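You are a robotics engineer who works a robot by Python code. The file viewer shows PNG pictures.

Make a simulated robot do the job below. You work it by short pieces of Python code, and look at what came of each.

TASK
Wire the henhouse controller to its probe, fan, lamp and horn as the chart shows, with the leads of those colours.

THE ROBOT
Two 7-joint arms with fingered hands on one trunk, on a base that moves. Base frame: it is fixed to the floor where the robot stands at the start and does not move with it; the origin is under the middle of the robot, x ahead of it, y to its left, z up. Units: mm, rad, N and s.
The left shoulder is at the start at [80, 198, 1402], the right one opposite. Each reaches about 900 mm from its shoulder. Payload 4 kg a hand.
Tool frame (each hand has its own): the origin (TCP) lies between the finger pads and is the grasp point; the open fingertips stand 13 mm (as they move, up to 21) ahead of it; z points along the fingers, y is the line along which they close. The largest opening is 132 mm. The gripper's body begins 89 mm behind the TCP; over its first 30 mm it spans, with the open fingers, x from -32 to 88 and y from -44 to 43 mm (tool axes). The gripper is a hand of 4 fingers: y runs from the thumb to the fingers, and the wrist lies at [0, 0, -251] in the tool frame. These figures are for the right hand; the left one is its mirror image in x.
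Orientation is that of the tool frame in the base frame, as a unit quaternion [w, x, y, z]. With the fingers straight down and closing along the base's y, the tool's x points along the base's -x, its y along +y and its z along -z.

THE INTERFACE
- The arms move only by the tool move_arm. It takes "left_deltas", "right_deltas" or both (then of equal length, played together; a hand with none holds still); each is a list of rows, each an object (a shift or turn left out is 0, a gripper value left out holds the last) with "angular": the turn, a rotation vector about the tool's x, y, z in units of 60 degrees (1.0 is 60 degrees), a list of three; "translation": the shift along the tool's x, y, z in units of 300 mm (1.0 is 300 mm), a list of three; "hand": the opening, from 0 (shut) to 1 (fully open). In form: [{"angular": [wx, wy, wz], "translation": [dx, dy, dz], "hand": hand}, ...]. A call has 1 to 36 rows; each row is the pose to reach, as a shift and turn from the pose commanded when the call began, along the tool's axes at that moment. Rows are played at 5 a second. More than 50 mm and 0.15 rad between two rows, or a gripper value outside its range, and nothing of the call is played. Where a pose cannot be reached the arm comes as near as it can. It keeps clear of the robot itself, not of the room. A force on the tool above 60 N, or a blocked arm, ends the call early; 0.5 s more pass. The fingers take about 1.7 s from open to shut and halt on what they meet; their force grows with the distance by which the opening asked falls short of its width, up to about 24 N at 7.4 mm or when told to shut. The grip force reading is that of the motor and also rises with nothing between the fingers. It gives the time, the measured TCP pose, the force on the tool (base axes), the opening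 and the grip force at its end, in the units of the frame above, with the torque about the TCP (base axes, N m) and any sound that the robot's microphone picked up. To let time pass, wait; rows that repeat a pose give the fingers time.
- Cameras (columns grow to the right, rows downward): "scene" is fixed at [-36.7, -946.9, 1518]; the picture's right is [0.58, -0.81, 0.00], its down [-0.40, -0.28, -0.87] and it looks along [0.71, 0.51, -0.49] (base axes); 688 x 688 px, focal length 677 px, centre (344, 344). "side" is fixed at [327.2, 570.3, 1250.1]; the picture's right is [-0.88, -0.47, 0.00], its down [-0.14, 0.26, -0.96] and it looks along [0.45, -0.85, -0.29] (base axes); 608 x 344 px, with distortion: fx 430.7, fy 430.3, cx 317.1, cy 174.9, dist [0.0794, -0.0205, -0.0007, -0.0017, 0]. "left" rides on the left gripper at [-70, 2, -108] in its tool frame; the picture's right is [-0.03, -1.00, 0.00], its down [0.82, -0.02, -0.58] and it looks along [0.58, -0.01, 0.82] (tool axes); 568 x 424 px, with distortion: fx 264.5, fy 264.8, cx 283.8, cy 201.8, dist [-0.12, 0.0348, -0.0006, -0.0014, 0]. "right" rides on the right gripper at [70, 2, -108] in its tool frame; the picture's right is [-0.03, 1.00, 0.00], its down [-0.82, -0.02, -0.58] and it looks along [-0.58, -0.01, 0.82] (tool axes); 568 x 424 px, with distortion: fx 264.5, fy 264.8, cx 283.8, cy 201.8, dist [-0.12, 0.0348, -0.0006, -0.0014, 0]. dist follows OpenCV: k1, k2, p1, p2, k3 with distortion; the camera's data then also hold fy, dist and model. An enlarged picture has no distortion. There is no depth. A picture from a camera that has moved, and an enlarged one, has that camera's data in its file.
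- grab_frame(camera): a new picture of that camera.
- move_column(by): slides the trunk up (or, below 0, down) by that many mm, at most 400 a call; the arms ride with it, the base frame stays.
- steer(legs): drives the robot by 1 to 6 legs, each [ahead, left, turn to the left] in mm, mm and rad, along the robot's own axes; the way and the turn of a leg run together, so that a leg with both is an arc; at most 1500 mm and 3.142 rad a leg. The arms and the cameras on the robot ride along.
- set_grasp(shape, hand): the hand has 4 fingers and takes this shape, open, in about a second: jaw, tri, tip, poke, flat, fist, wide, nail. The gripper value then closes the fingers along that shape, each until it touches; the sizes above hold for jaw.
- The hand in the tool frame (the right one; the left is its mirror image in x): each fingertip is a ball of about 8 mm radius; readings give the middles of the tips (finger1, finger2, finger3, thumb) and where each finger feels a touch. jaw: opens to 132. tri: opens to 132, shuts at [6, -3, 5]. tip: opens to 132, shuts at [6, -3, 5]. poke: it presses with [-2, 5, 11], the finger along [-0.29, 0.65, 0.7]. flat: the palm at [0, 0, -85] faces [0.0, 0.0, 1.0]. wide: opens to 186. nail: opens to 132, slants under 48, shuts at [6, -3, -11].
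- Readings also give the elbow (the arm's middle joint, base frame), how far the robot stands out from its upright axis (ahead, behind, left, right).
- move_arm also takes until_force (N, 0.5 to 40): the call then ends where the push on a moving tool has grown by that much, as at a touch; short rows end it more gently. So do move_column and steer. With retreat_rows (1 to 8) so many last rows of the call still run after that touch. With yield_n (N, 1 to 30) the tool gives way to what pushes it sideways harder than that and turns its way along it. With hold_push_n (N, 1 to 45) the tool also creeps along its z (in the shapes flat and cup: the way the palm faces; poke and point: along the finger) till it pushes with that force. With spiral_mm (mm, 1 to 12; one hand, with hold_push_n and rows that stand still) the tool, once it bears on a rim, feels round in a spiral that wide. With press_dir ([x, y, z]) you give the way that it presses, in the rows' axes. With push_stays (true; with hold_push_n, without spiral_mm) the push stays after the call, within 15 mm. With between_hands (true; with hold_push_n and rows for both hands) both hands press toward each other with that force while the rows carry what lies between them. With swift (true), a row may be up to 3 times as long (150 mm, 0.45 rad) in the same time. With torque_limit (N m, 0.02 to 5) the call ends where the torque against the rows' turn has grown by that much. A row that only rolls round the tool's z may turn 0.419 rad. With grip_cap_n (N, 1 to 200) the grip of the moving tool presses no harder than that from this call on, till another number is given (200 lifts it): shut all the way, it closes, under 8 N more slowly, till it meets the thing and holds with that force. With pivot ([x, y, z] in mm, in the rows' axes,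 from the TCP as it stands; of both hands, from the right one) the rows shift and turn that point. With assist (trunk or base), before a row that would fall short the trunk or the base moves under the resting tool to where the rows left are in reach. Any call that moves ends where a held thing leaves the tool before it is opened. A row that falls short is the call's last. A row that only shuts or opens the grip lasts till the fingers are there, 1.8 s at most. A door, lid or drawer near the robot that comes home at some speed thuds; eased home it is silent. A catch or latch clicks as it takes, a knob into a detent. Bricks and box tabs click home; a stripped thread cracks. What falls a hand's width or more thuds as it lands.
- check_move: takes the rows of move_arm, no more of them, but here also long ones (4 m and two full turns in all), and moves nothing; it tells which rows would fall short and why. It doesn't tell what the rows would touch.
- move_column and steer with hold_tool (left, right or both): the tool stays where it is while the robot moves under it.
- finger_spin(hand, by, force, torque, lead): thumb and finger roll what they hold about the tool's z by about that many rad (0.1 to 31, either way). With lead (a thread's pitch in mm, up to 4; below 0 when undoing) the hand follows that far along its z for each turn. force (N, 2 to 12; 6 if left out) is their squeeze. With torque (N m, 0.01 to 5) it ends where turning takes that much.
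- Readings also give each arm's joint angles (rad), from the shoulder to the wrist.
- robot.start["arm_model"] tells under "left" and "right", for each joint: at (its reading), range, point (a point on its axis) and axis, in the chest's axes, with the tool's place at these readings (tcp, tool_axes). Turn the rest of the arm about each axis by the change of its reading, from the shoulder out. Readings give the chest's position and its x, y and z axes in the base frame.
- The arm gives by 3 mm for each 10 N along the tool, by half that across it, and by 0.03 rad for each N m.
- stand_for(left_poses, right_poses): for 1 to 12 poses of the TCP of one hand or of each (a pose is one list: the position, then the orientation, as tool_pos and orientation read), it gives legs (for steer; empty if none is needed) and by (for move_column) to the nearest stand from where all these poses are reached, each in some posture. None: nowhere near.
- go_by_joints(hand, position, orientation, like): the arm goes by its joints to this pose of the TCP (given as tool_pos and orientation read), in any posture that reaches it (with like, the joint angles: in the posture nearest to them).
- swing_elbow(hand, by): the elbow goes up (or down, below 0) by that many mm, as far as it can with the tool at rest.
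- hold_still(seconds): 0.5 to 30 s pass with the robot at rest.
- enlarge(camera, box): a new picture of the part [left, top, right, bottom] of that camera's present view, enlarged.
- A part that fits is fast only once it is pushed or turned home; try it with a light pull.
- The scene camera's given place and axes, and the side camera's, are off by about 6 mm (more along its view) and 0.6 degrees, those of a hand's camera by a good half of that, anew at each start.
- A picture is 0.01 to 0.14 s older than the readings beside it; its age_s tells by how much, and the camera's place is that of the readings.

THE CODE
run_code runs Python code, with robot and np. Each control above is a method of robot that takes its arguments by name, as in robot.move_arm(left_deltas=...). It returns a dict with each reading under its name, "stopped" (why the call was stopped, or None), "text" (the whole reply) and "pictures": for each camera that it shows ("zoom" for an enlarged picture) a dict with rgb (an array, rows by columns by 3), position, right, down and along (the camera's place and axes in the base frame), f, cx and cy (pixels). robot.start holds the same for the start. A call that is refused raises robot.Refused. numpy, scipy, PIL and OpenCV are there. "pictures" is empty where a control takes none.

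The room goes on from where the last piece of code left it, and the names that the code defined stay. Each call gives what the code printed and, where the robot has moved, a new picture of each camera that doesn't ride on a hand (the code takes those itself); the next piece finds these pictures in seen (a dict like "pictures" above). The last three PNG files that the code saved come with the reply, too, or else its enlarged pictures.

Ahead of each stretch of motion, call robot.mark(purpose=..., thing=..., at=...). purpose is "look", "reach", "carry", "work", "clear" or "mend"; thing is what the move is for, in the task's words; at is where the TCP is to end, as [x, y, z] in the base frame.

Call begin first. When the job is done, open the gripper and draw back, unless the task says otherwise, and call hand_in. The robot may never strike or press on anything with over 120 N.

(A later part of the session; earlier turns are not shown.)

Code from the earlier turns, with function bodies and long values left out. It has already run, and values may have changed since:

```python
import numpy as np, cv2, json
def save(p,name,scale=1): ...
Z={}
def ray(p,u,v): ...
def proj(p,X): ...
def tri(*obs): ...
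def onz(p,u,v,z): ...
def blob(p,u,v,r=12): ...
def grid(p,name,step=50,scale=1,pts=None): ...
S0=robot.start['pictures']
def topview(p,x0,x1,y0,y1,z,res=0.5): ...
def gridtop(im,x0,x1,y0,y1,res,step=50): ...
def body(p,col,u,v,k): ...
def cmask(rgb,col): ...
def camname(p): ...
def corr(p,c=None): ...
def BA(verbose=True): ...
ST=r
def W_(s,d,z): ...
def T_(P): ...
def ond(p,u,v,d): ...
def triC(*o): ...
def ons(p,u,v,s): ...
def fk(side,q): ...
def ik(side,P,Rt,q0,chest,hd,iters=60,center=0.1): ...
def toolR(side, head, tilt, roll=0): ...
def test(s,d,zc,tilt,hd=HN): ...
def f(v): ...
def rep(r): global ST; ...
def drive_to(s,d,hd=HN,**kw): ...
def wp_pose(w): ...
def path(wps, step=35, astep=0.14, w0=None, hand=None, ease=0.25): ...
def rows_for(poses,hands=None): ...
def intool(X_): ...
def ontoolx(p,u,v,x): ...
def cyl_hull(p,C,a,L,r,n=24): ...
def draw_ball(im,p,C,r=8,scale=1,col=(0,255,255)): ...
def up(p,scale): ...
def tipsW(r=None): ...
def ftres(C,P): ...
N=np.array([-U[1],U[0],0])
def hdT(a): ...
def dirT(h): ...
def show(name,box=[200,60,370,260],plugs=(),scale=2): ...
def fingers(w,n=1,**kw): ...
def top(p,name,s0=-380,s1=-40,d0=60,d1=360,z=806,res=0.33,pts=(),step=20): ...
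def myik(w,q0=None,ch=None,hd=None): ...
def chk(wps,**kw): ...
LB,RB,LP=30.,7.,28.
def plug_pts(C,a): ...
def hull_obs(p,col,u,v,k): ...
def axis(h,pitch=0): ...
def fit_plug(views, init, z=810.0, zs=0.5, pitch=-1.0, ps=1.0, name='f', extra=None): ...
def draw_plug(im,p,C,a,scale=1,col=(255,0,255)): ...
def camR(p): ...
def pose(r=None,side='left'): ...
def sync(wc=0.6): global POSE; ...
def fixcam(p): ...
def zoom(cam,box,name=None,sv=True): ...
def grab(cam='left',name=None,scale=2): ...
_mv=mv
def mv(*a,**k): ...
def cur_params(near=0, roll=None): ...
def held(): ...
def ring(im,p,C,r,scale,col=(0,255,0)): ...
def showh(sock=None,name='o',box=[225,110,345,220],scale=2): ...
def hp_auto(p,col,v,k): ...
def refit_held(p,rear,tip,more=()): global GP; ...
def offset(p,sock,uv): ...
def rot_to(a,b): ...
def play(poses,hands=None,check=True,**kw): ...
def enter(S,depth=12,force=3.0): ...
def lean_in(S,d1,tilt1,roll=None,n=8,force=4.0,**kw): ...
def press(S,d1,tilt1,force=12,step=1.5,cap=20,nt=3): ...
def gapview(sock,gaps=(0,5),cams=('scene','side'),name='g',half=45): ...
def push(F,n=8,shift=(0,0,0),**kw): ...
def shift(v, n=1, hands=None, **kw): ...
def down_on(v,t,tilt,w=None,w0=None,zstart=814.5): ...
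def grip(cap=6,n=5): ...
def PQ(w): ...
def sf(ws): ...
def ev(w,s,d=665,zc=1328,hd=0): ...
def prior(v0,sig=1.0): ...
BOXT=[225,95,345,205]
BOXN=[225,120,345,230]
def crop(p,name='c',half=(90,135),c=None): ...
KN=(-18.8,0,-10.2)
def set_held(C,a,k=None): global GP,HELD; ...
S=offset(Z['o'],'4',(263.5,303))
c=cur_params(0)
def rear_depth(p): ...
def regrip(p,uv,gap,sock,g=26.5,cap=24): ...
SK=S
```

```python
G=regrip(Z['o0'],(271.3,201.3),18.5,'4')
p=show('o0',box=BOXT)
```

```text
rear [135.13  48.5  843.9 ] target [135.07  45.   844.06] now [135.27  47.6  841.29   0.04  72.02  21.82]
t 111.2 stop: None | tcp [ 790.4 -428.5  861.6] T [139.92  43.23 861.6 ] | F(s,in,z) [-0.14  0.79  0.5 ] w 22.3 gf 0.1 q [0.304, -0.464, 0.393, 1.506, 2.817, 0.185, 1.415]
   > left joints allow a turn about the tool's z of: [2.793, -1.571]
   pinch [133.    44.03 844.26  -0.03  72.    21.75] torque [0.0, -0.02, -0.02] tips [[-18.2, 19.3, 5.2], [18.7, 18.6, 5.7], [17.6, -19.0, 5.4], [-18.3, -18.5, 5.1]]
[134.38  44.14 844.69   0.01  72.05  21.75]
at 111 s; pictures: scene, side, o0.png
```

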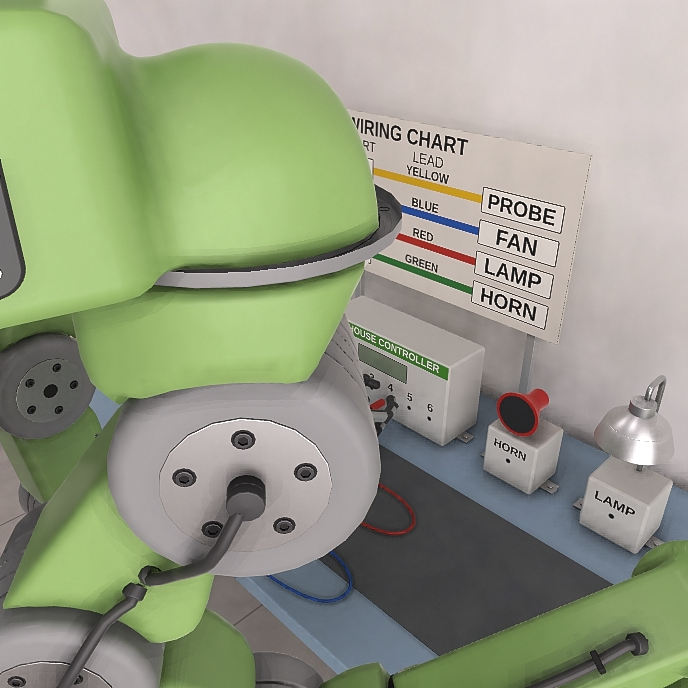

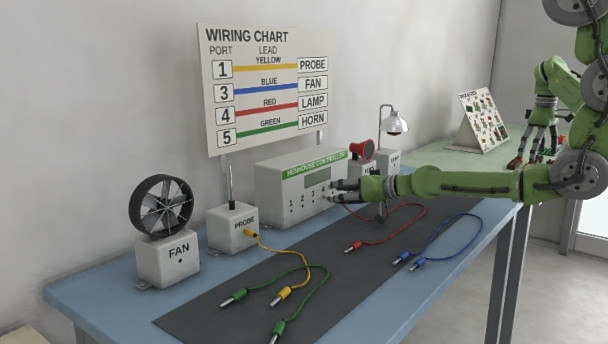

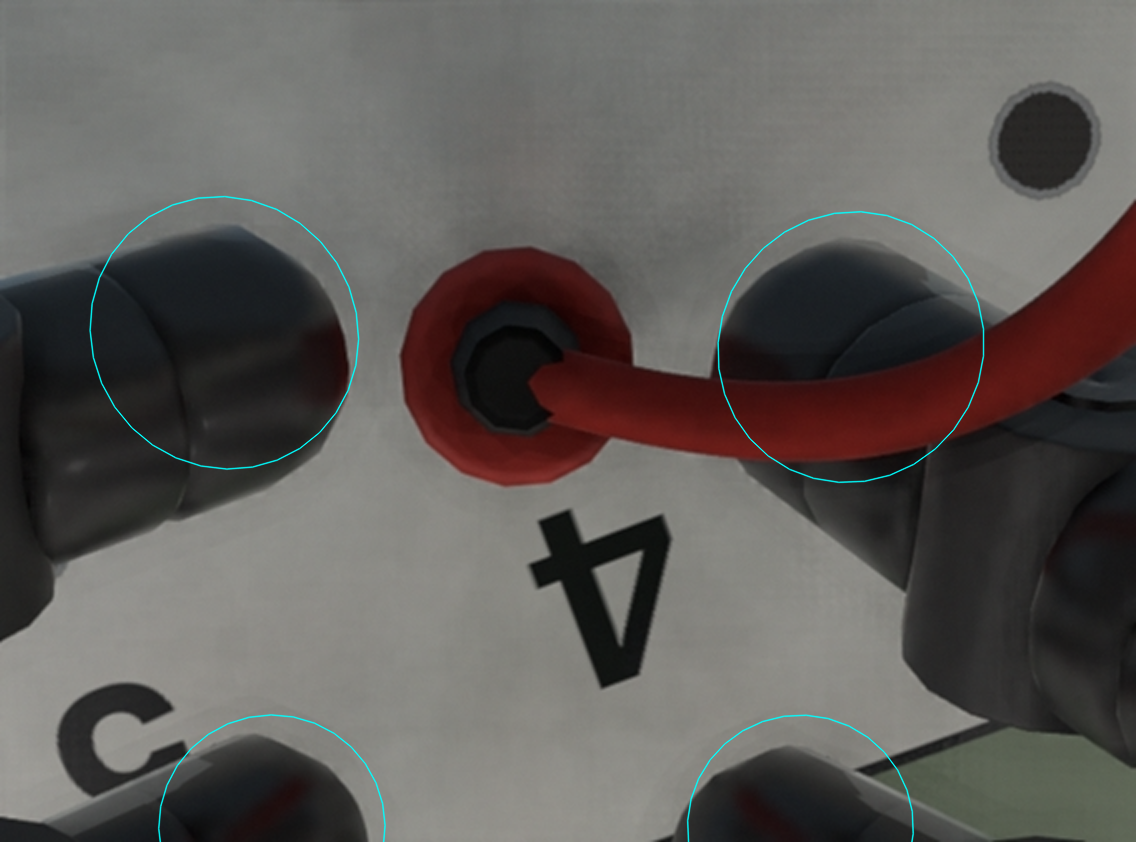

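```python
fingers(0,n=3,grip_cap_n=24)
p=show('o0',box=BOXT)
assert 'left_touch' in ST['text'] and abs(ST['left_ft_force'][2])<4
robot.mark(purpose='work',thing='red plug into port 4',at=(pose()[0]+N*19).tolist())
push(20,16,(0.3,0,1.3))
p=show('o',box=BOXT);print(cur_params(0));gapview('4',(0,3),cams=('side','scene'))
```

```text
t 112.7 stop: None | tcp [ 790.4 -428.5  861.6] T [139.92  43.23 861.6 ] | F(s,in,z) [-0.22  1.28  1.  ] w 5.5 gf 21.6 q [0.304, -0.464, 0.393, 1.506, 2.817, 0.185, 1.415]
   > left_touch: [[-19.7, 7.2, 5.8], -, -, [-18.9, -6.9, 5.1]]
   > left joints allow a turn about the tool's z of: [2.793, -1.571]
   tips [[-17.9, 13.7, 4.6], [17.6, 4.8, 7.3], [18.1, -6.5, 5.7], [-17.9, -13.9, 4.6]]
t 116.1 stop: None | tcp [ 812.4 -433.5  861.8] T [141.13  20.7  861.8 ] | F(s,in,z) [  1.02 -19.     1.5 ] w 6.9 gf 24.5 q [0.29, -0.38, 0.38, 1.452, 2.754, 0.229, 1.454]
   > left_touch: [[-18.8, 7.7, 3.8], -, -, [-17.3, -5.5, 3.2]]
   > left joints allow a turn about the tool's z of: [5.934, -1.571]
   > heard: snap
   pinch [134.13  21.79 844.51   0.08  71.15  22.06] torque [0.06, 0.23, 0.05] tips [[-18.5, 12.4, 4.1], [17.4, 3.2, 5.2], [17.7, -5.7, 3.9], [-19.2, -11.2, 2.8]]
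[134.49  22.51 845.13   0.08  71.2   22.05]
at 116 s; pictures: scene, side, o0.png, o.png, g.png
```

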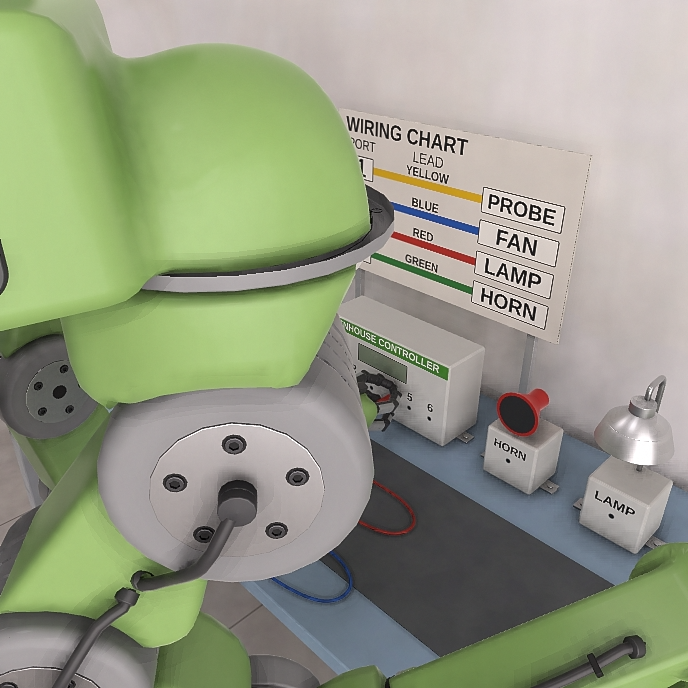

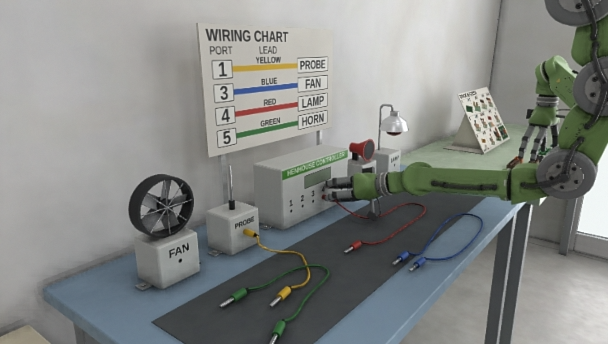

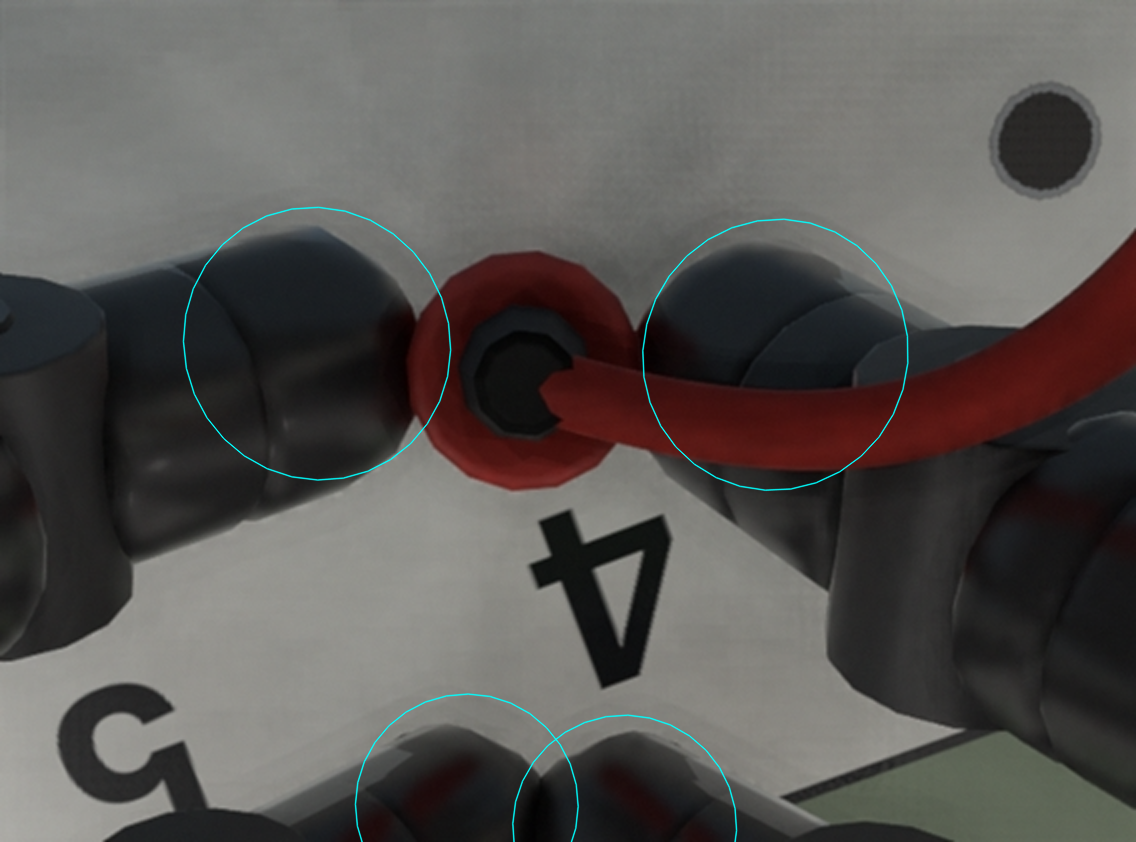

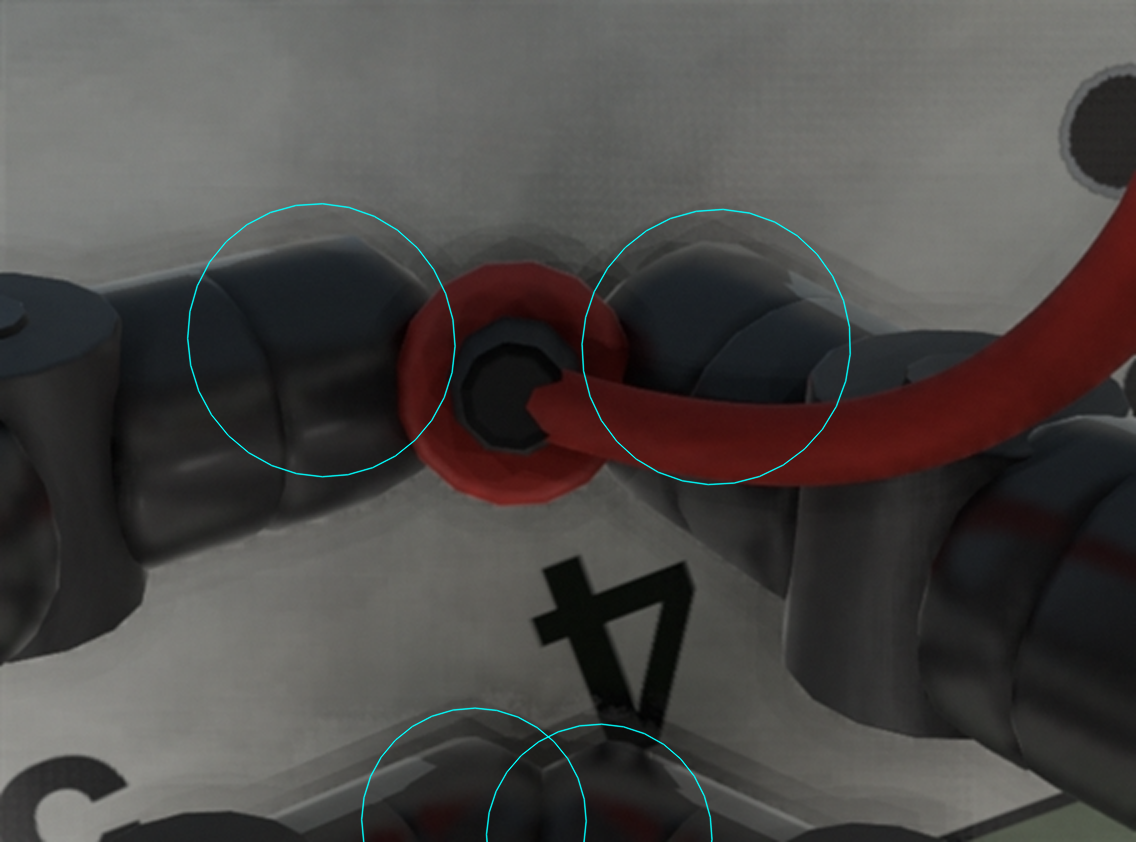

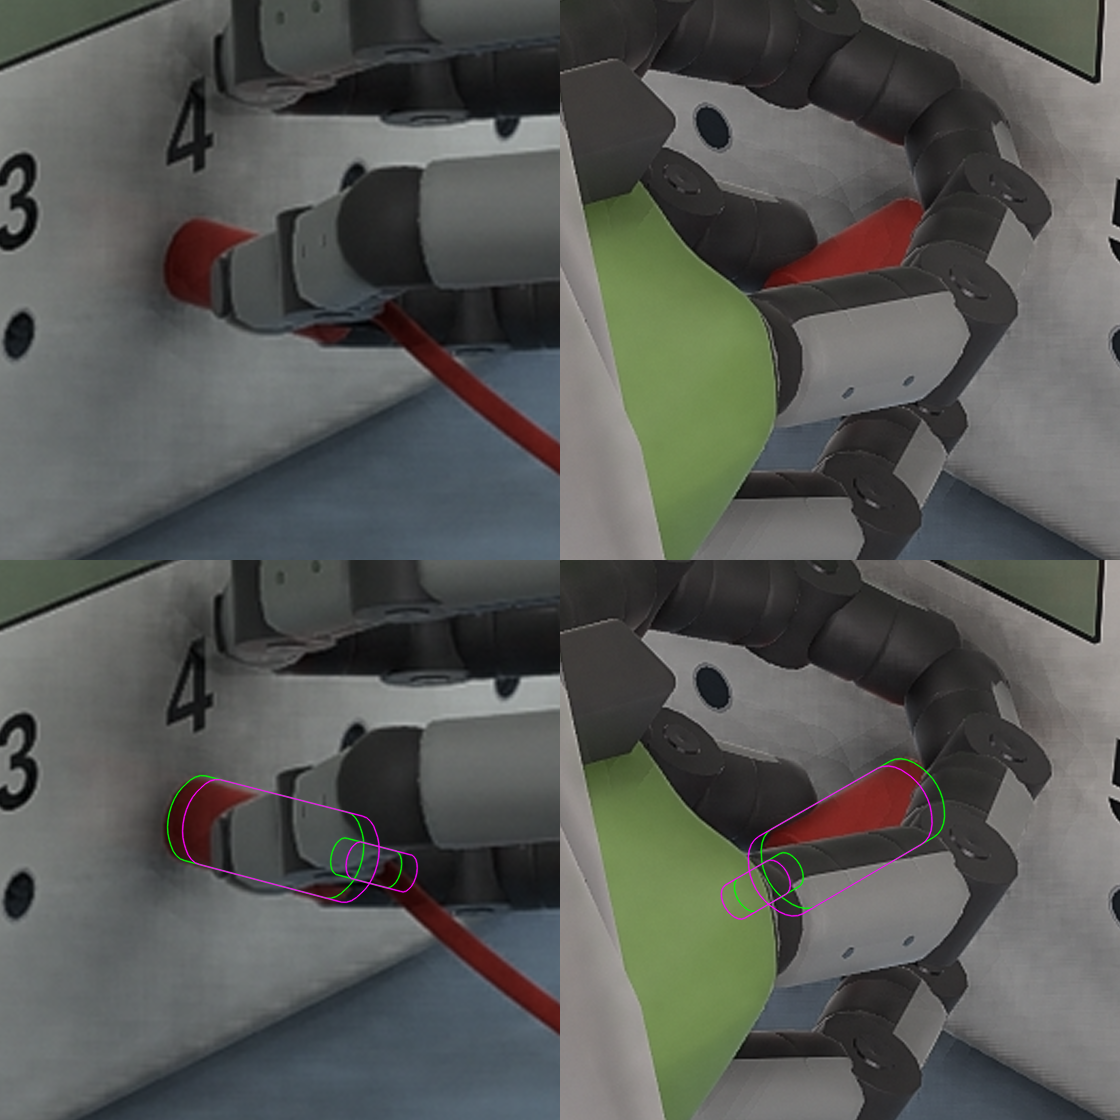

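```python
import inspect
P,Rm=pose()
robot.mark(purpose='work',thing='red plug in port 4',at=(P-N*3).tolist())
r=shift((0,15.5,0),4)
gapview('4',cams=('scene','side'))
```

```text
t 117.2 stop: None | tcp [ 811.  -434.6  862.4] T [142.45  21.9  862.4 ] | F(s,in,z) [ 0.63  2.24 -0.6 ] w 6.0 gf 24.0 q [0.295, -0.403, 0.382, 1.468, 2.772, 0.204, 1.447]
   > left_touch: [[-18.6, 7.6, 3.8], -, -, [-18.9, -5.9, 4.0]]
   > left joints allow a turn about the tool's z of: [4.363, -1.571]
   pinch [135.41  22.74 845.12  -0.04  71.87  22.16] torque [-0.01, -0.03, -0.06] tips [[-18.5, 12.4, 4.1], [17.4, 3.2, 5.2], [17.7, -5.7, 3.9], [-18.4, -10.1, 4.4]]
at 117 s; pictures: scene, side, g.png
```

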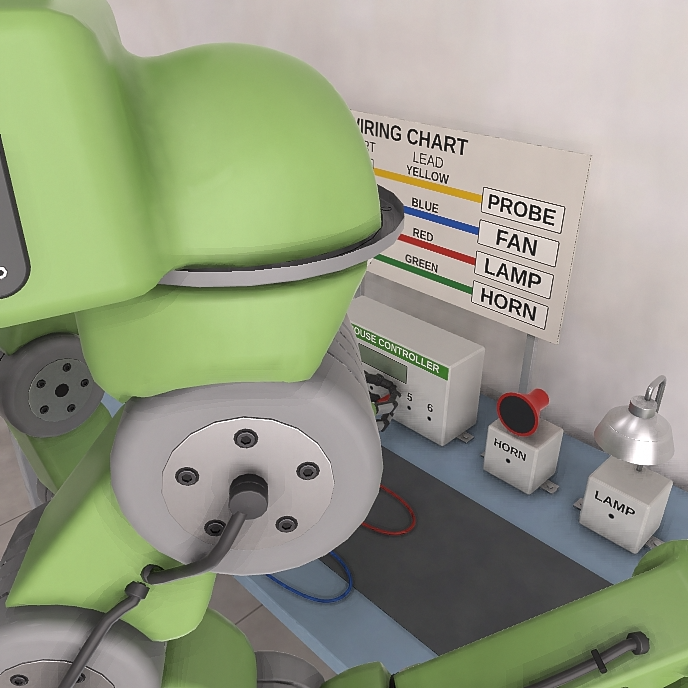

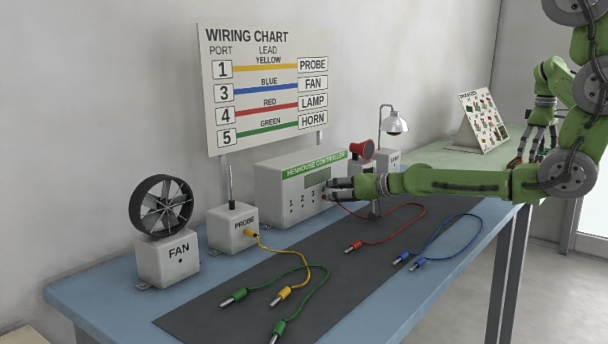

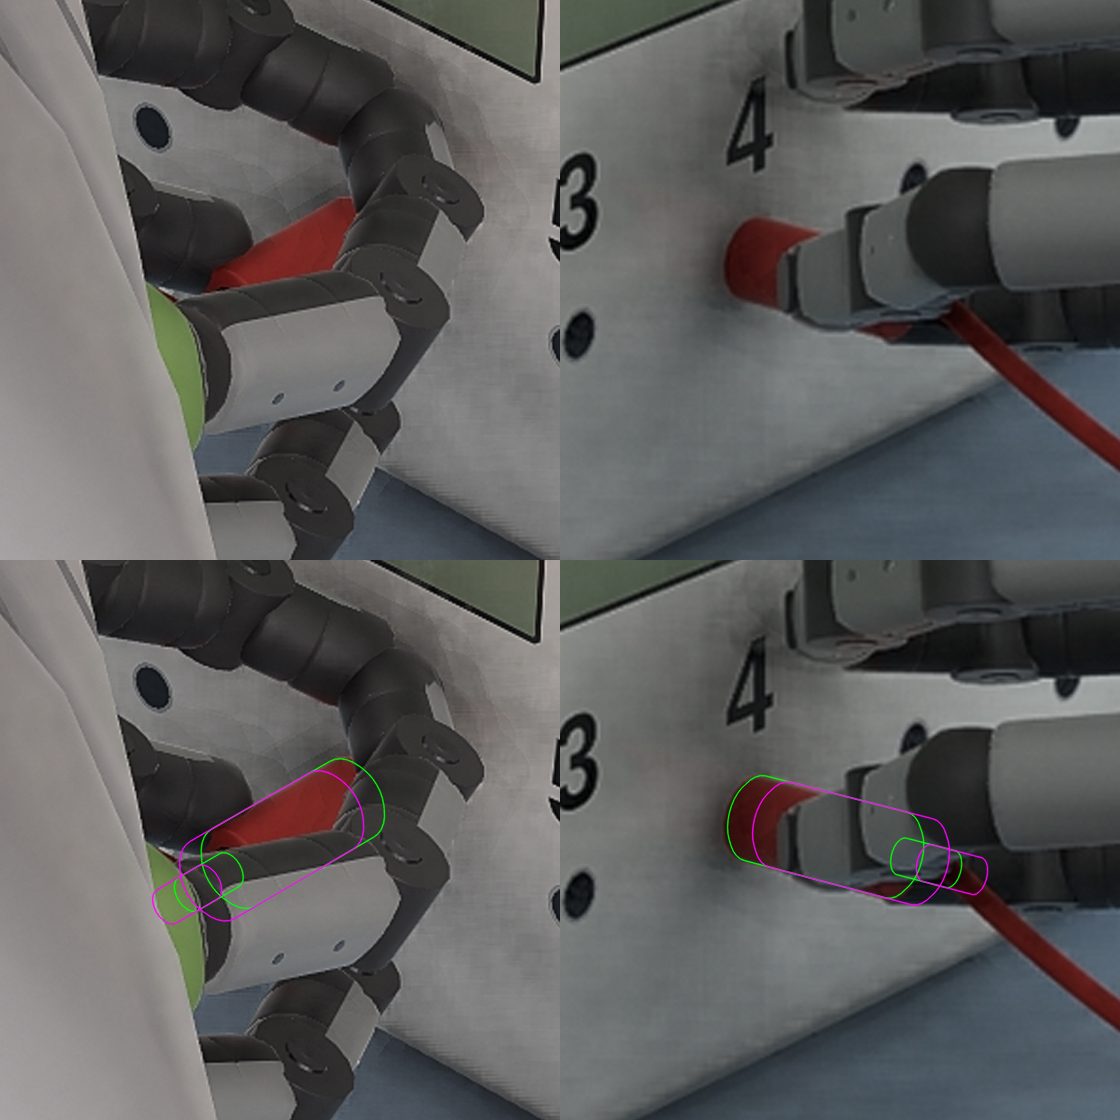

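```python
r=shift((0,3,0),2)
gapview('4',cams=('side',))
q=corr(S0['side']);c=proj(q,W_(-1.8,196.6,810));print(c)
p=zoom('side',[c[0]-51,c[1]-29,c[0]+51,c[1]+29],'r2s')
```

```text
t 117.9 stop: None | tcp [ 809.4 -433.2  862.8] T [141.34  23.71 862.8 ] | F(s,in,z) [-0.51  8.33  0.5 ] w 6.1 gf 23.7 q [0.295, -0.407, 0.379, 1.473, 2.766, 0.194, 1.459]
   > left_touch: [[-18.8, 7.0, 5.2], -, -, [-18.5, -5.0, 4.4]]
   > left joints allow a turn about the tool's z of: [3.84, -1.571]
   pinch [134.3   24.44 845.51   0.31  72.36  22.15] torque [0.0, -0.17, -0.1] tips [[-18.5, 12.4, 4.1], [17.4, 3.2, 5.2], [17.7, -5.7, 3.9], [-17.7, -11.2, 4.6]]
[355.93 245.15]
at 118 s; pictures: scene, side, g.png, r2s.png
```

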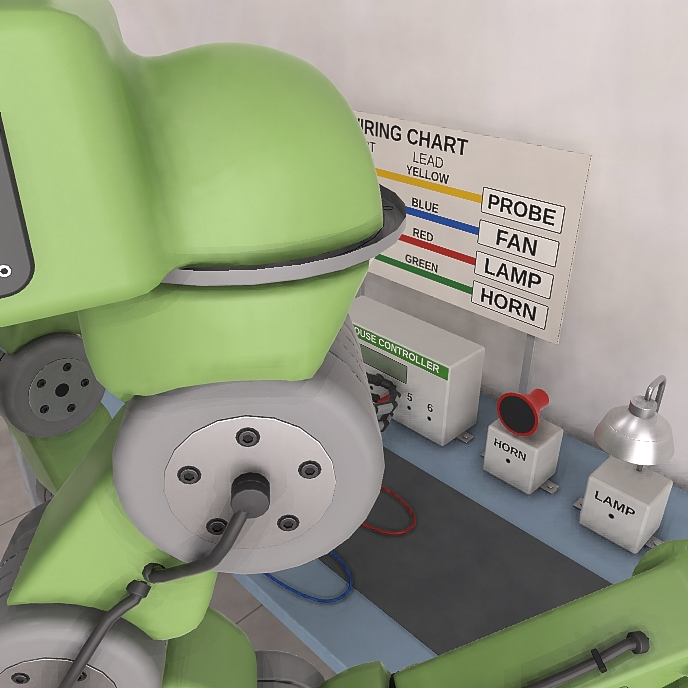

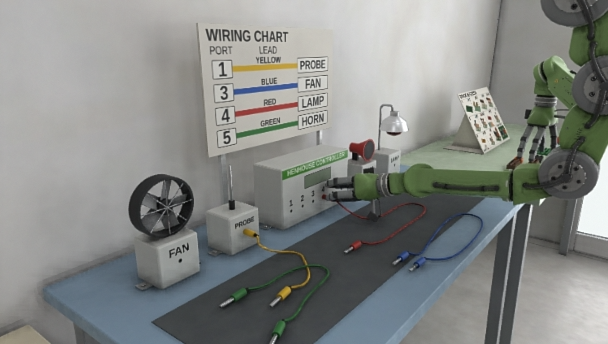

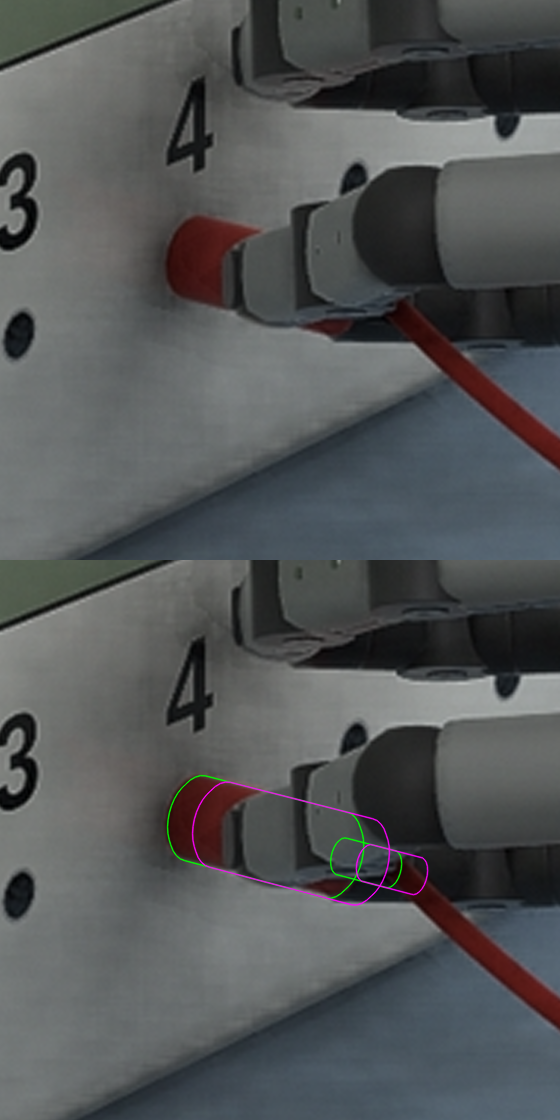

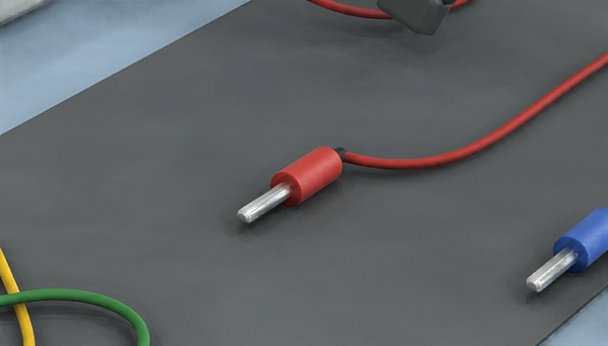

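```python
p=Z['r2s']
vR2=fit_plug([(p,hp_auto(p,'red',(-1.8,196.6),40),{'tip':np.array([244,215.])},1)],(-1.8,196.6,90),pitch=-1,extra=prior((-1.8,196.6,90)))
import types
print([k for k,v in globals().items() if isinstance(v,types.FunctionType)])
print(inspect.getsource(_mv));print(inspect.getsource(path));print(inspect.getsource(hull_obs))
```

```text
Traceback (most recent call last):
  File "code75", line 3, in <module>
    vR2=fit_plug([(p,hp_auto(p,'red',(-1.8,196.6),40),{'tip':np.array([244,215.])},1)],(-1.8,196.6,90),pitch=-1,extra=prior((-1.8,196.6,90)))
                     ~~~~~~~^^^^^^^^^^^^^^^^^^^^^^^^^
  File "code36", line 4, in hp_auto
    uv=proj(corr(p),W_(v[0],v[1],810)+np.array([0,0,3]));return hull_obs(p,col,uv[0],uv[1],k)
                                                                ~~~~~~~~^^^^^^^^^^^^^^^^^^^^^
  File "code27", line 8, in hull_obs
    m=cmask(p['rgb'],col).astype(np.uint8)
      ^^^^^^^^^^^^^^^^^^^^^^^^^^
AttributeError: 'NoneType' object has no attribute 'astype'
at 118 s; pictures: none, as the robot has not moved
```

```python
p=Z['r2s']
vR2=fit_plug([(p,hp_auto(p,'R',(-1.8,196.6),20),{'tip':np.array([244,215.])},1)],(-1.8,196.6,90),pitch=-1,extra=prior((-1.8,196.6,90),2))
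top(seen['side'] if 'cam' in seen['side'] else grab('side'),'t',-380,420,0,420,res=0.7,step=40)
for w in ([9,196.6,812,90,46,0],[552.1,66,845.4,0,47,0],[552.1,66,845.4,0,47,10],[552.1,44,845.4,0,72,0],[552.1,25,845.4,0,72,10],[552.1,25,845.4,0,72,20]):
    print(w,ev(w,365,651,1330,-13))
```

```text
plug [ -1.82 197.08 810.07  86.29  -1.51] cost 13.1
[9, 196.6, 812, 90, 46, 0]  0.63
[552.1, 66, 845.4, 0, 47, 0]  0.75
[552.1, 66, 845.4, 0, 47, 10]  0.71
[552.1, 44, 845.4, 0, 72, 0]  0.18
[552.1, 25, 845.4, 0, 72, 10]  0.29
[552.1, 25, 845.4, 0, 72, 20]  0.40
at 118 s; pictures: f.png, t.png
```

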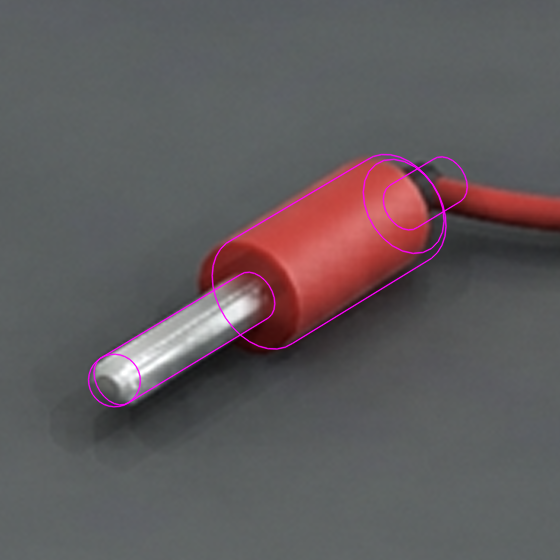

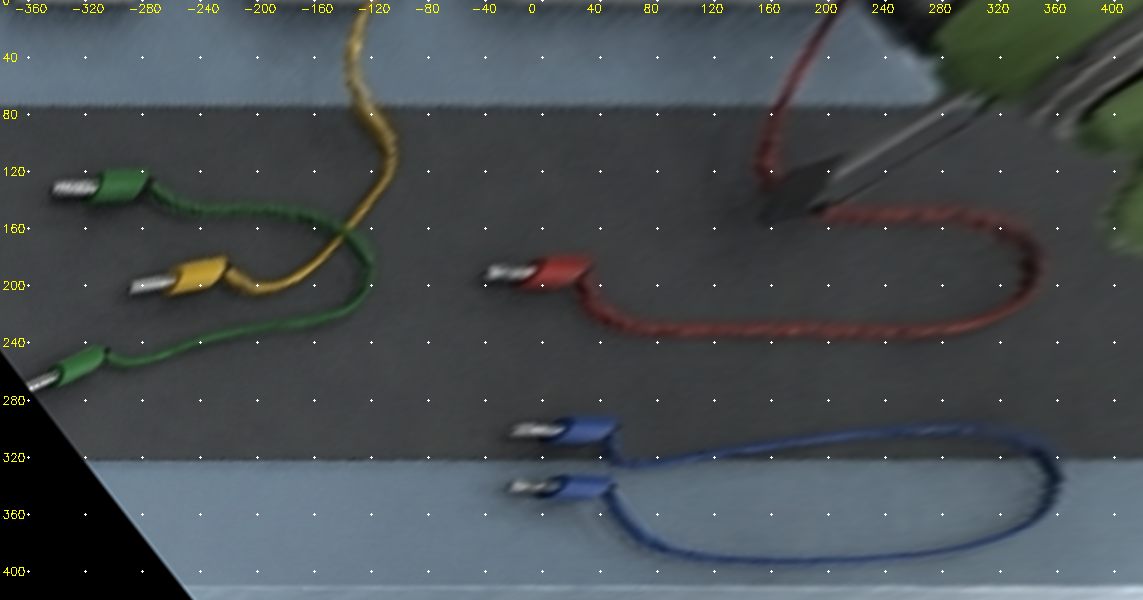

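```python
robot.mark(purpose='clear',thing='red plug in port 4',at=wp_pose([105,120,895,25,52,3])[0].tolist())
fingers(23,grip_cap_n=6)
mv([[134,40,868,0,65,19],[128,75,888,8,57,10],[105,120,895,25,52,3]])
THING='red lead, second plug'
GP=np.array([-18.,0,-11]);KK=KN
robot.mark(purpose='reach',thing=THING,at=wp_pose([14,196.8,838,89,46,0])[0].tolist())
rep(robot.set_grasp(shape='nail',hand='left'))
mv([[55,175,880,62,47,0],[18,196.8,852,87,46,0],[14,196.8,838,89,46,0]],hand=(1,22/132),step=20,astep=0.11)
p=show('pre',[150,0,420,220],plugs=[(W_(-1.8,196.6,810),axis(90,-1))])
```

```text
t 120.0 stop: None | tcp [ 809.6 -433.3  863.2] T [141.4  23.5 863.2] | F(s,in,z) [-0.15  0.28 -0.2 ] w 23.5 gf 0.1 q [0.293, -0.4, 0.379, 1.468, 2.763, 0.197, 1.459]
   > left joints allow a turn about the tool's z of: [4.363, -1.571]
   tips [[-18.2, 20.3, 4.2], [17.9, 19.1, 5.1], [17.6, -20.6, 5.6], [-19.1, -20.3, 4.9]]
t 122.4 stop: None | tcp [ 723.4 -379.2  909.5] T [102.64 117.59 909.5 ] | F(s,in,z) [ 0.3  -0.56  0.7 ] w 23.3 gf 0.0 q [0.204, -0.674, 0.661, 1.808, 2.351, 1.183, 1.772]
   > left joints allow a turn about the tool's z of: [0.175, -1.222]
   pinch [104.89 124.47 892.28  25.38  51.89   3.02] rows 7
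t 123.3 stop: None | tcp [ 723.5 -379.3  909.6] T [102.72 117.48 909.6 ] | F(s,in,z) [ 1.01  1.19 -0.5 ] w 124.5 gf 0.0 q [0.204, -0.674, 0.661, 1.81, 2.351, 1.182, 1.772]
t 126.4 stop: None | tcp [ 667.3 -259.4  843.1] T [ -5.96 193.12 843.1 ] | F(s,in,z) [ 0.08 -0.49  0.6 ] w 21.7 gf 0.2 q [0.274, -0.34, 0.607, 1.414, 1.705, 1.957, 2.377]
   > left joints allow a turn about the tool's z of: [5.76, -0.698]
   pinch [ 14.47 193.54 837.88  88.88  45.76   0.17] rows 12
at 126 s; pictures: scene, side, pre.png
```

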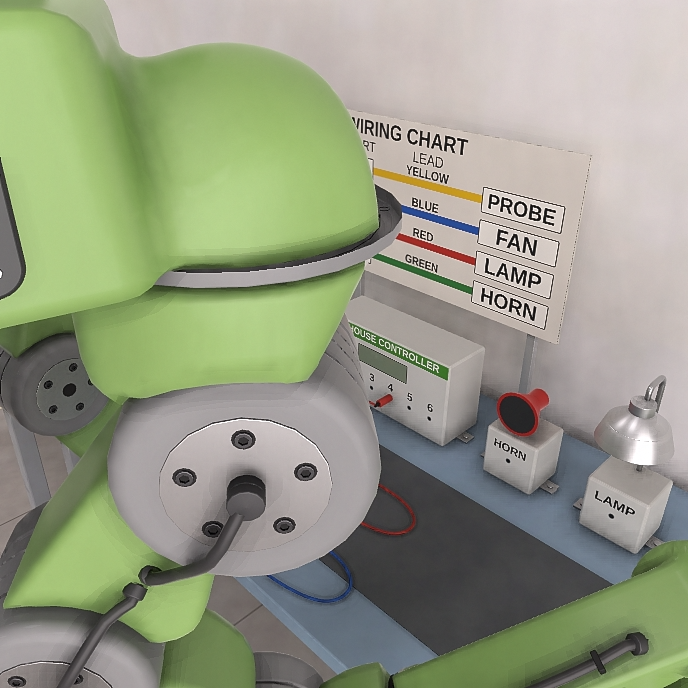

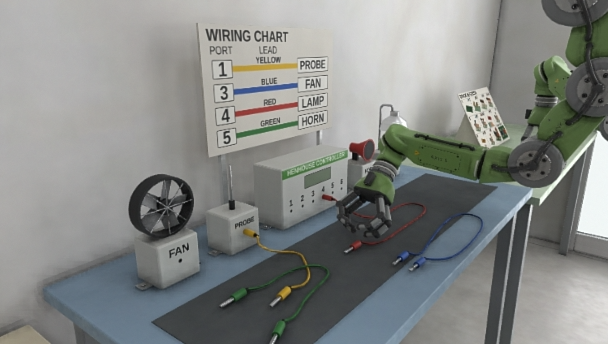

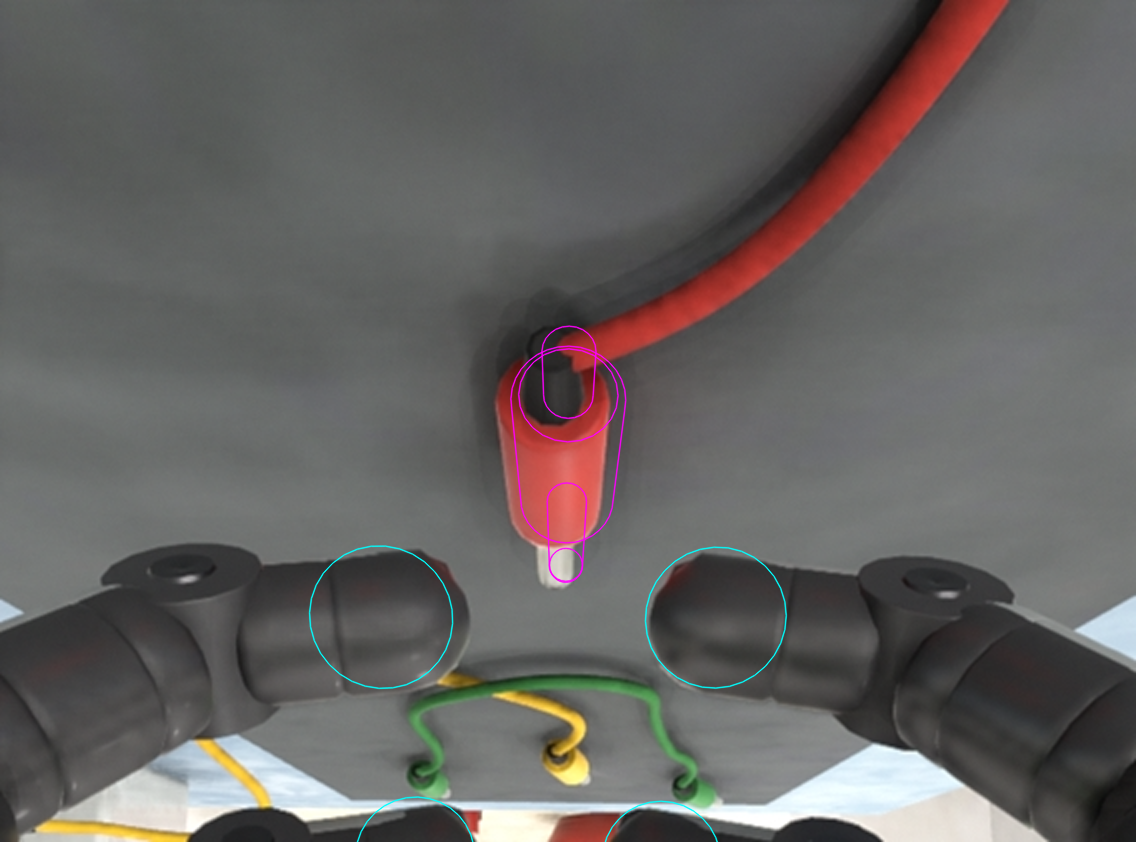

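```python
p=Z['pre']
v=fit_plug([(p,None,{'rear':np.array([276.5,197.5]),'tip':np.array([277.5,285.5])},1)],(-1.8,196.6,90),pitch=-1,ps=0.7,zs=0.3,extra=prior((-1.8,196.6,90),1.5))
vR2=v
down_on(v,-10.5,46,w=21)
p=show('o',BOXN,plugs=[(W_(*v[:3]),axis(v[3],v[4]))])
```

```text
plug [ -2.39 194.85 810.08  89.96  -0.04] cost 1.0
t 129.2 stop: stopped in row 9 (left hand): the force on the tool changed by as much as was asked; the commanded pose now lies on the row's line, as far along as the tool got | tcp [ 665.1 -251.2  817.3] T [-13.68 196.67 817.3 ] | F(s,in,z) [-0.41 -0.58  1.6 ] w 20.8 gf 0.1 q [0.295, -0.3, 0.543, 1.367, 1.744, 1.88, 2.464]
   > left_touch: [[-22.8, 14.2, -3.1], -, -, [-22.6, -13.0, -3.4]]
   > left joints allow a turn about the tool's z of: [5.934, -0.524]
   > stopped in row 9 (left hand): the force on the tool changed by as much as was asked; the commanded pose now lies on the row's line, as far along as the tool got
   pinch [  6.75 196.74 812.02  89.89  45.93   0.29] torque [-0.05, 0.03, -0.01] tips [[-18.2, 19.5, -10.3], [18.4, 19.6, -10.9], [18.3, -18.6, -10.1], [-18.4, -17.8, -11.7]]
at [  7.19 196.86 811.38  89.91  45.85   0.18] along -9.6 across 2.0
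at 129 s; pictures: scene, side, f.png, o.png
```

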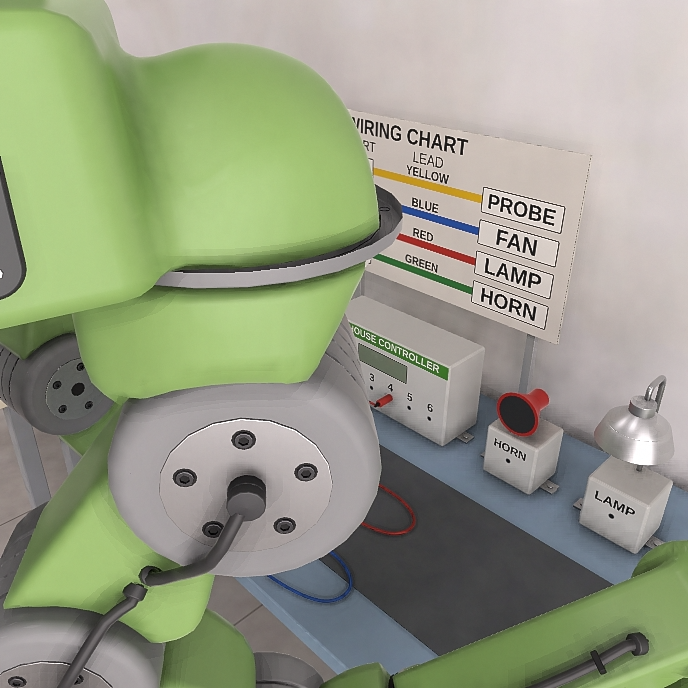

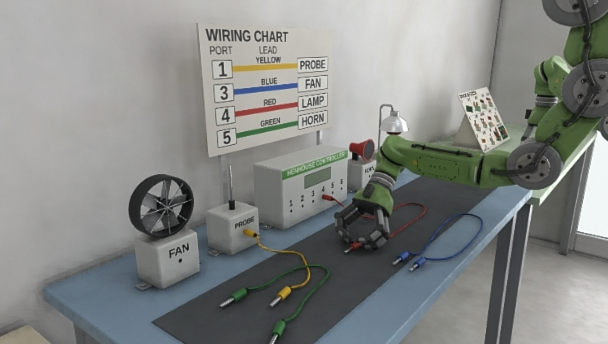

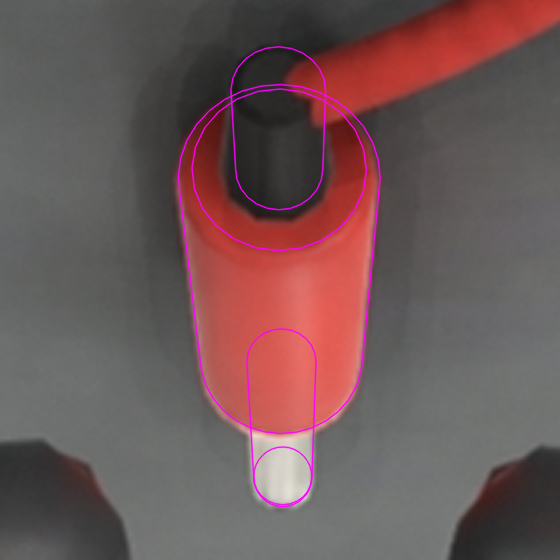

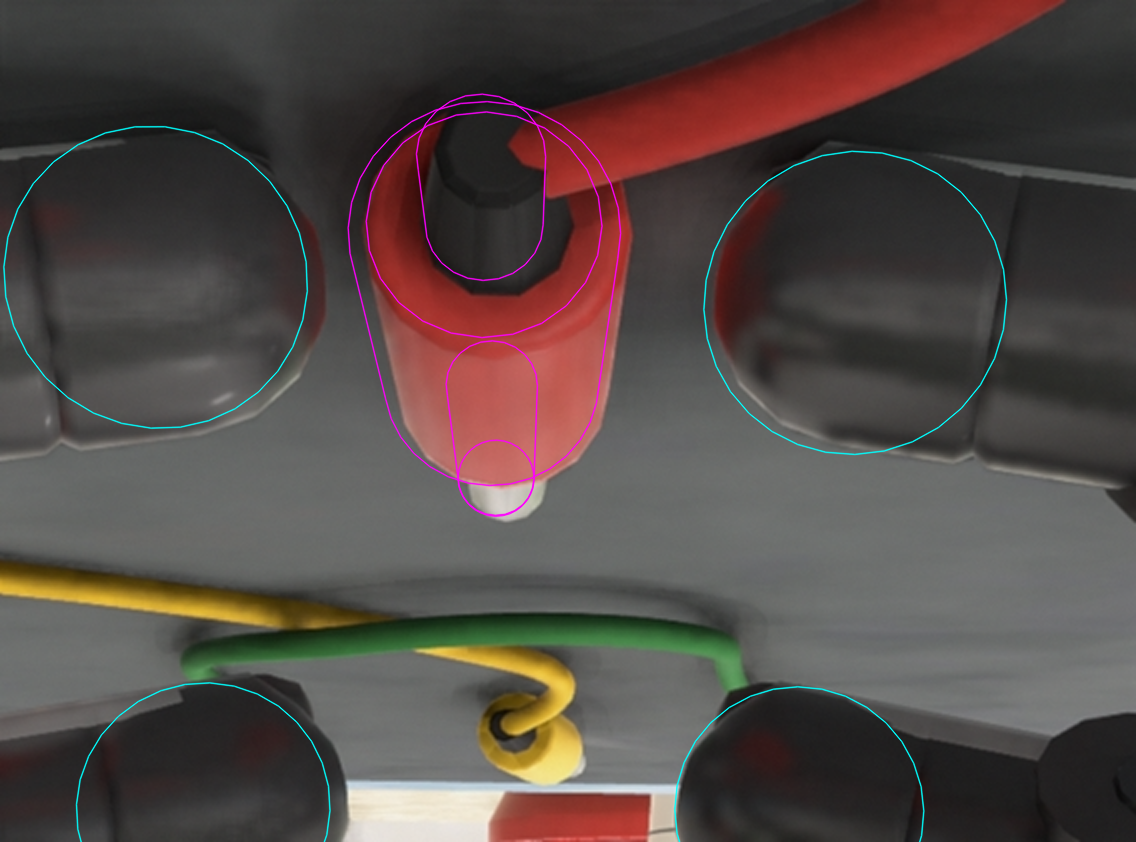

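```python
grip(6)
sync();c=cur_params(90)
set_held(W_(vR2[0]-0.5,c[1],810.1),axis(90,0))
robot.mark(purpose='carry',thing='red plug to the lamp',at=wp_pose([552.1,67,846,0,46,5])[0].tolist())
mv([[c[0]+2,c[1],835,90,46,0],[60,196,870,82,46,0],[250,180,885,48,46,0],[470,135,872,10,46,3],[545,88,852,1,46,5],[552.1,67,846,0,46,5]],step=35,astep=0.12)
sync()
p=showh('lamp','o',BOXN)
```

```text
t 130.8 stop: None | tcp [ 664.8 -251.2  817.1] T [-13.62 196.97 817.1 ] | F(s,in,z) [ 0.84 -0.77  1.  ] w 5.8 gf 2.7 q [0.293, -0.302, 0.541, 1.367, 1.744, 1.881, 2.464]
   > left_touch: [[-18.5, 7.3, -10.0], -, -, [-19.1, -7.5, -11.2]]
   > left joints allow a turn about the tool's z of: [5.934, -0.524]
   tips [[-17.1, 13.0, -11.6], [18.4, 7.1, -12.2], [18.8, -6.2, -11.6], [-18.3, -13.2, -10.3]]
held [-18.77   0.   -10.23] [ 0.7  -0.    0.72] g 25.1 lean 45.8
t 135.8 stop: None | tcp [ 718.  -831.8  853.2] T [549.65  46.48 853.2 ] | F(s,in,z) [-0.18 -0.74 -0.3 ] w 4.7 gf 2.8 q [-0.67, 0.284, 0.347, 0.965, 2.037, 1.396, 2.171]
   > left_touch: [[-18.9, 7.1, -10.2], -, -, [-19.4, -7.4, -10.0]]
   > left joints allow a turn about the tool's z of: [5.411, -0.873]
   pinch [549.05  66.88 846.85  -0.11  45.95   5.05] rows 20
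at 136 s; pictures: scene, side, o.png
```

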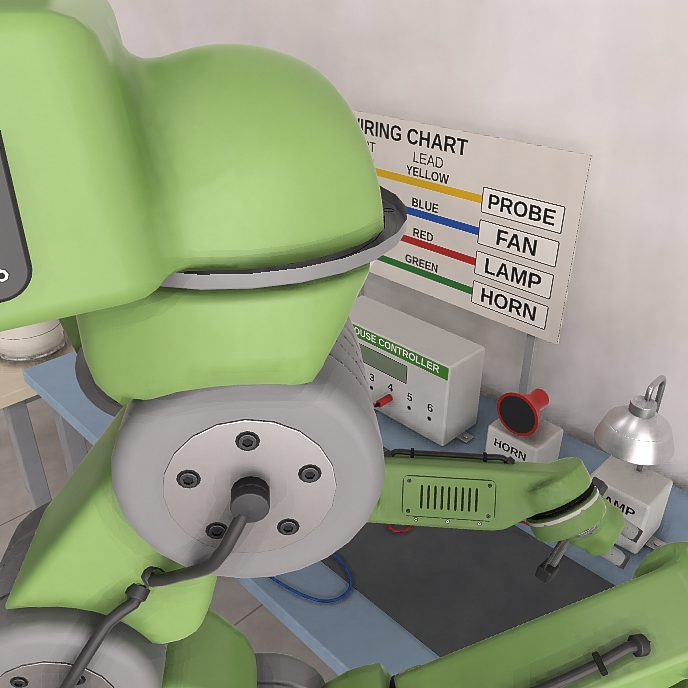

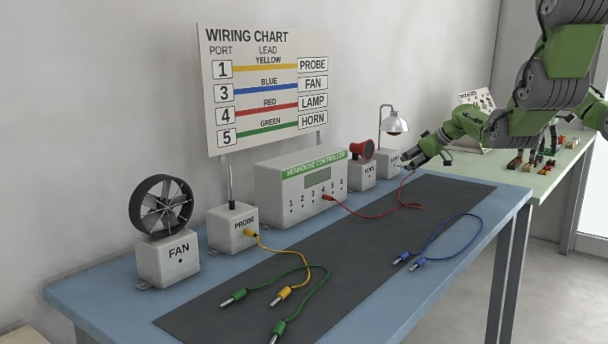

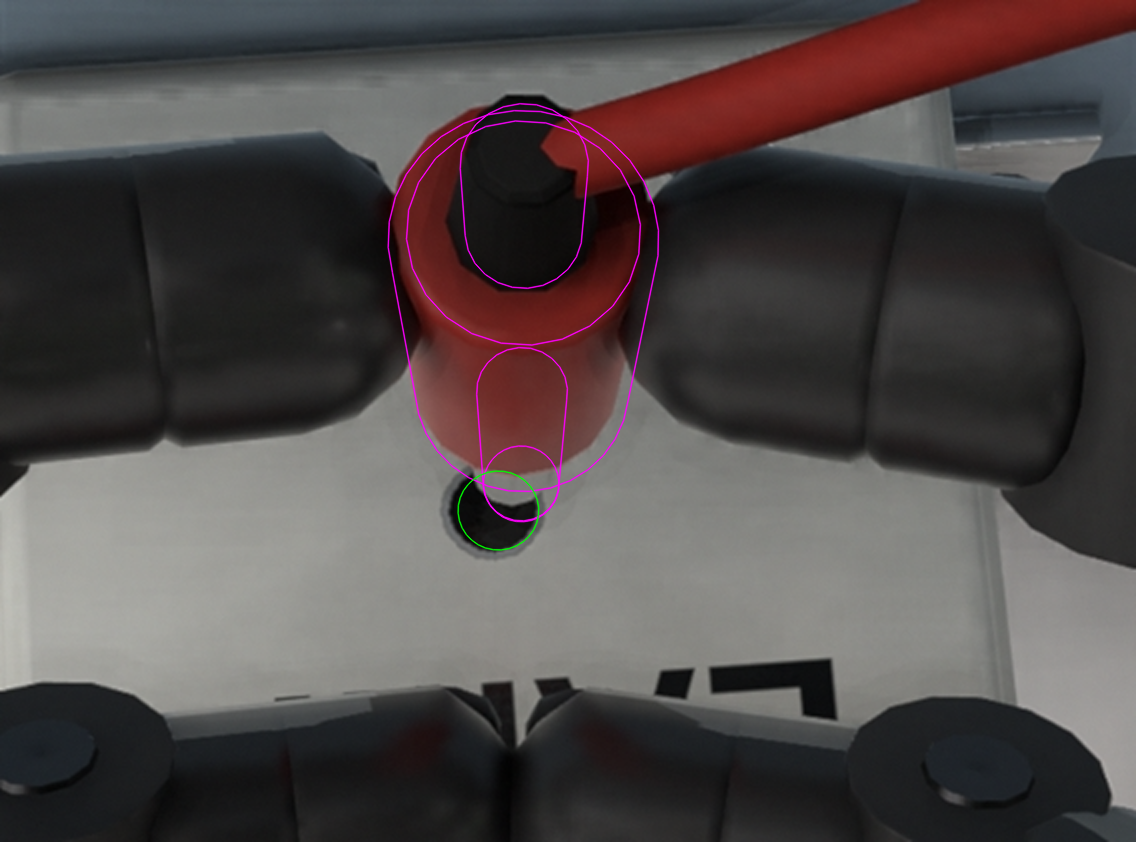

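```python
crop(Z['o'])
```

```text
at 136 s; pictures: c.png
```

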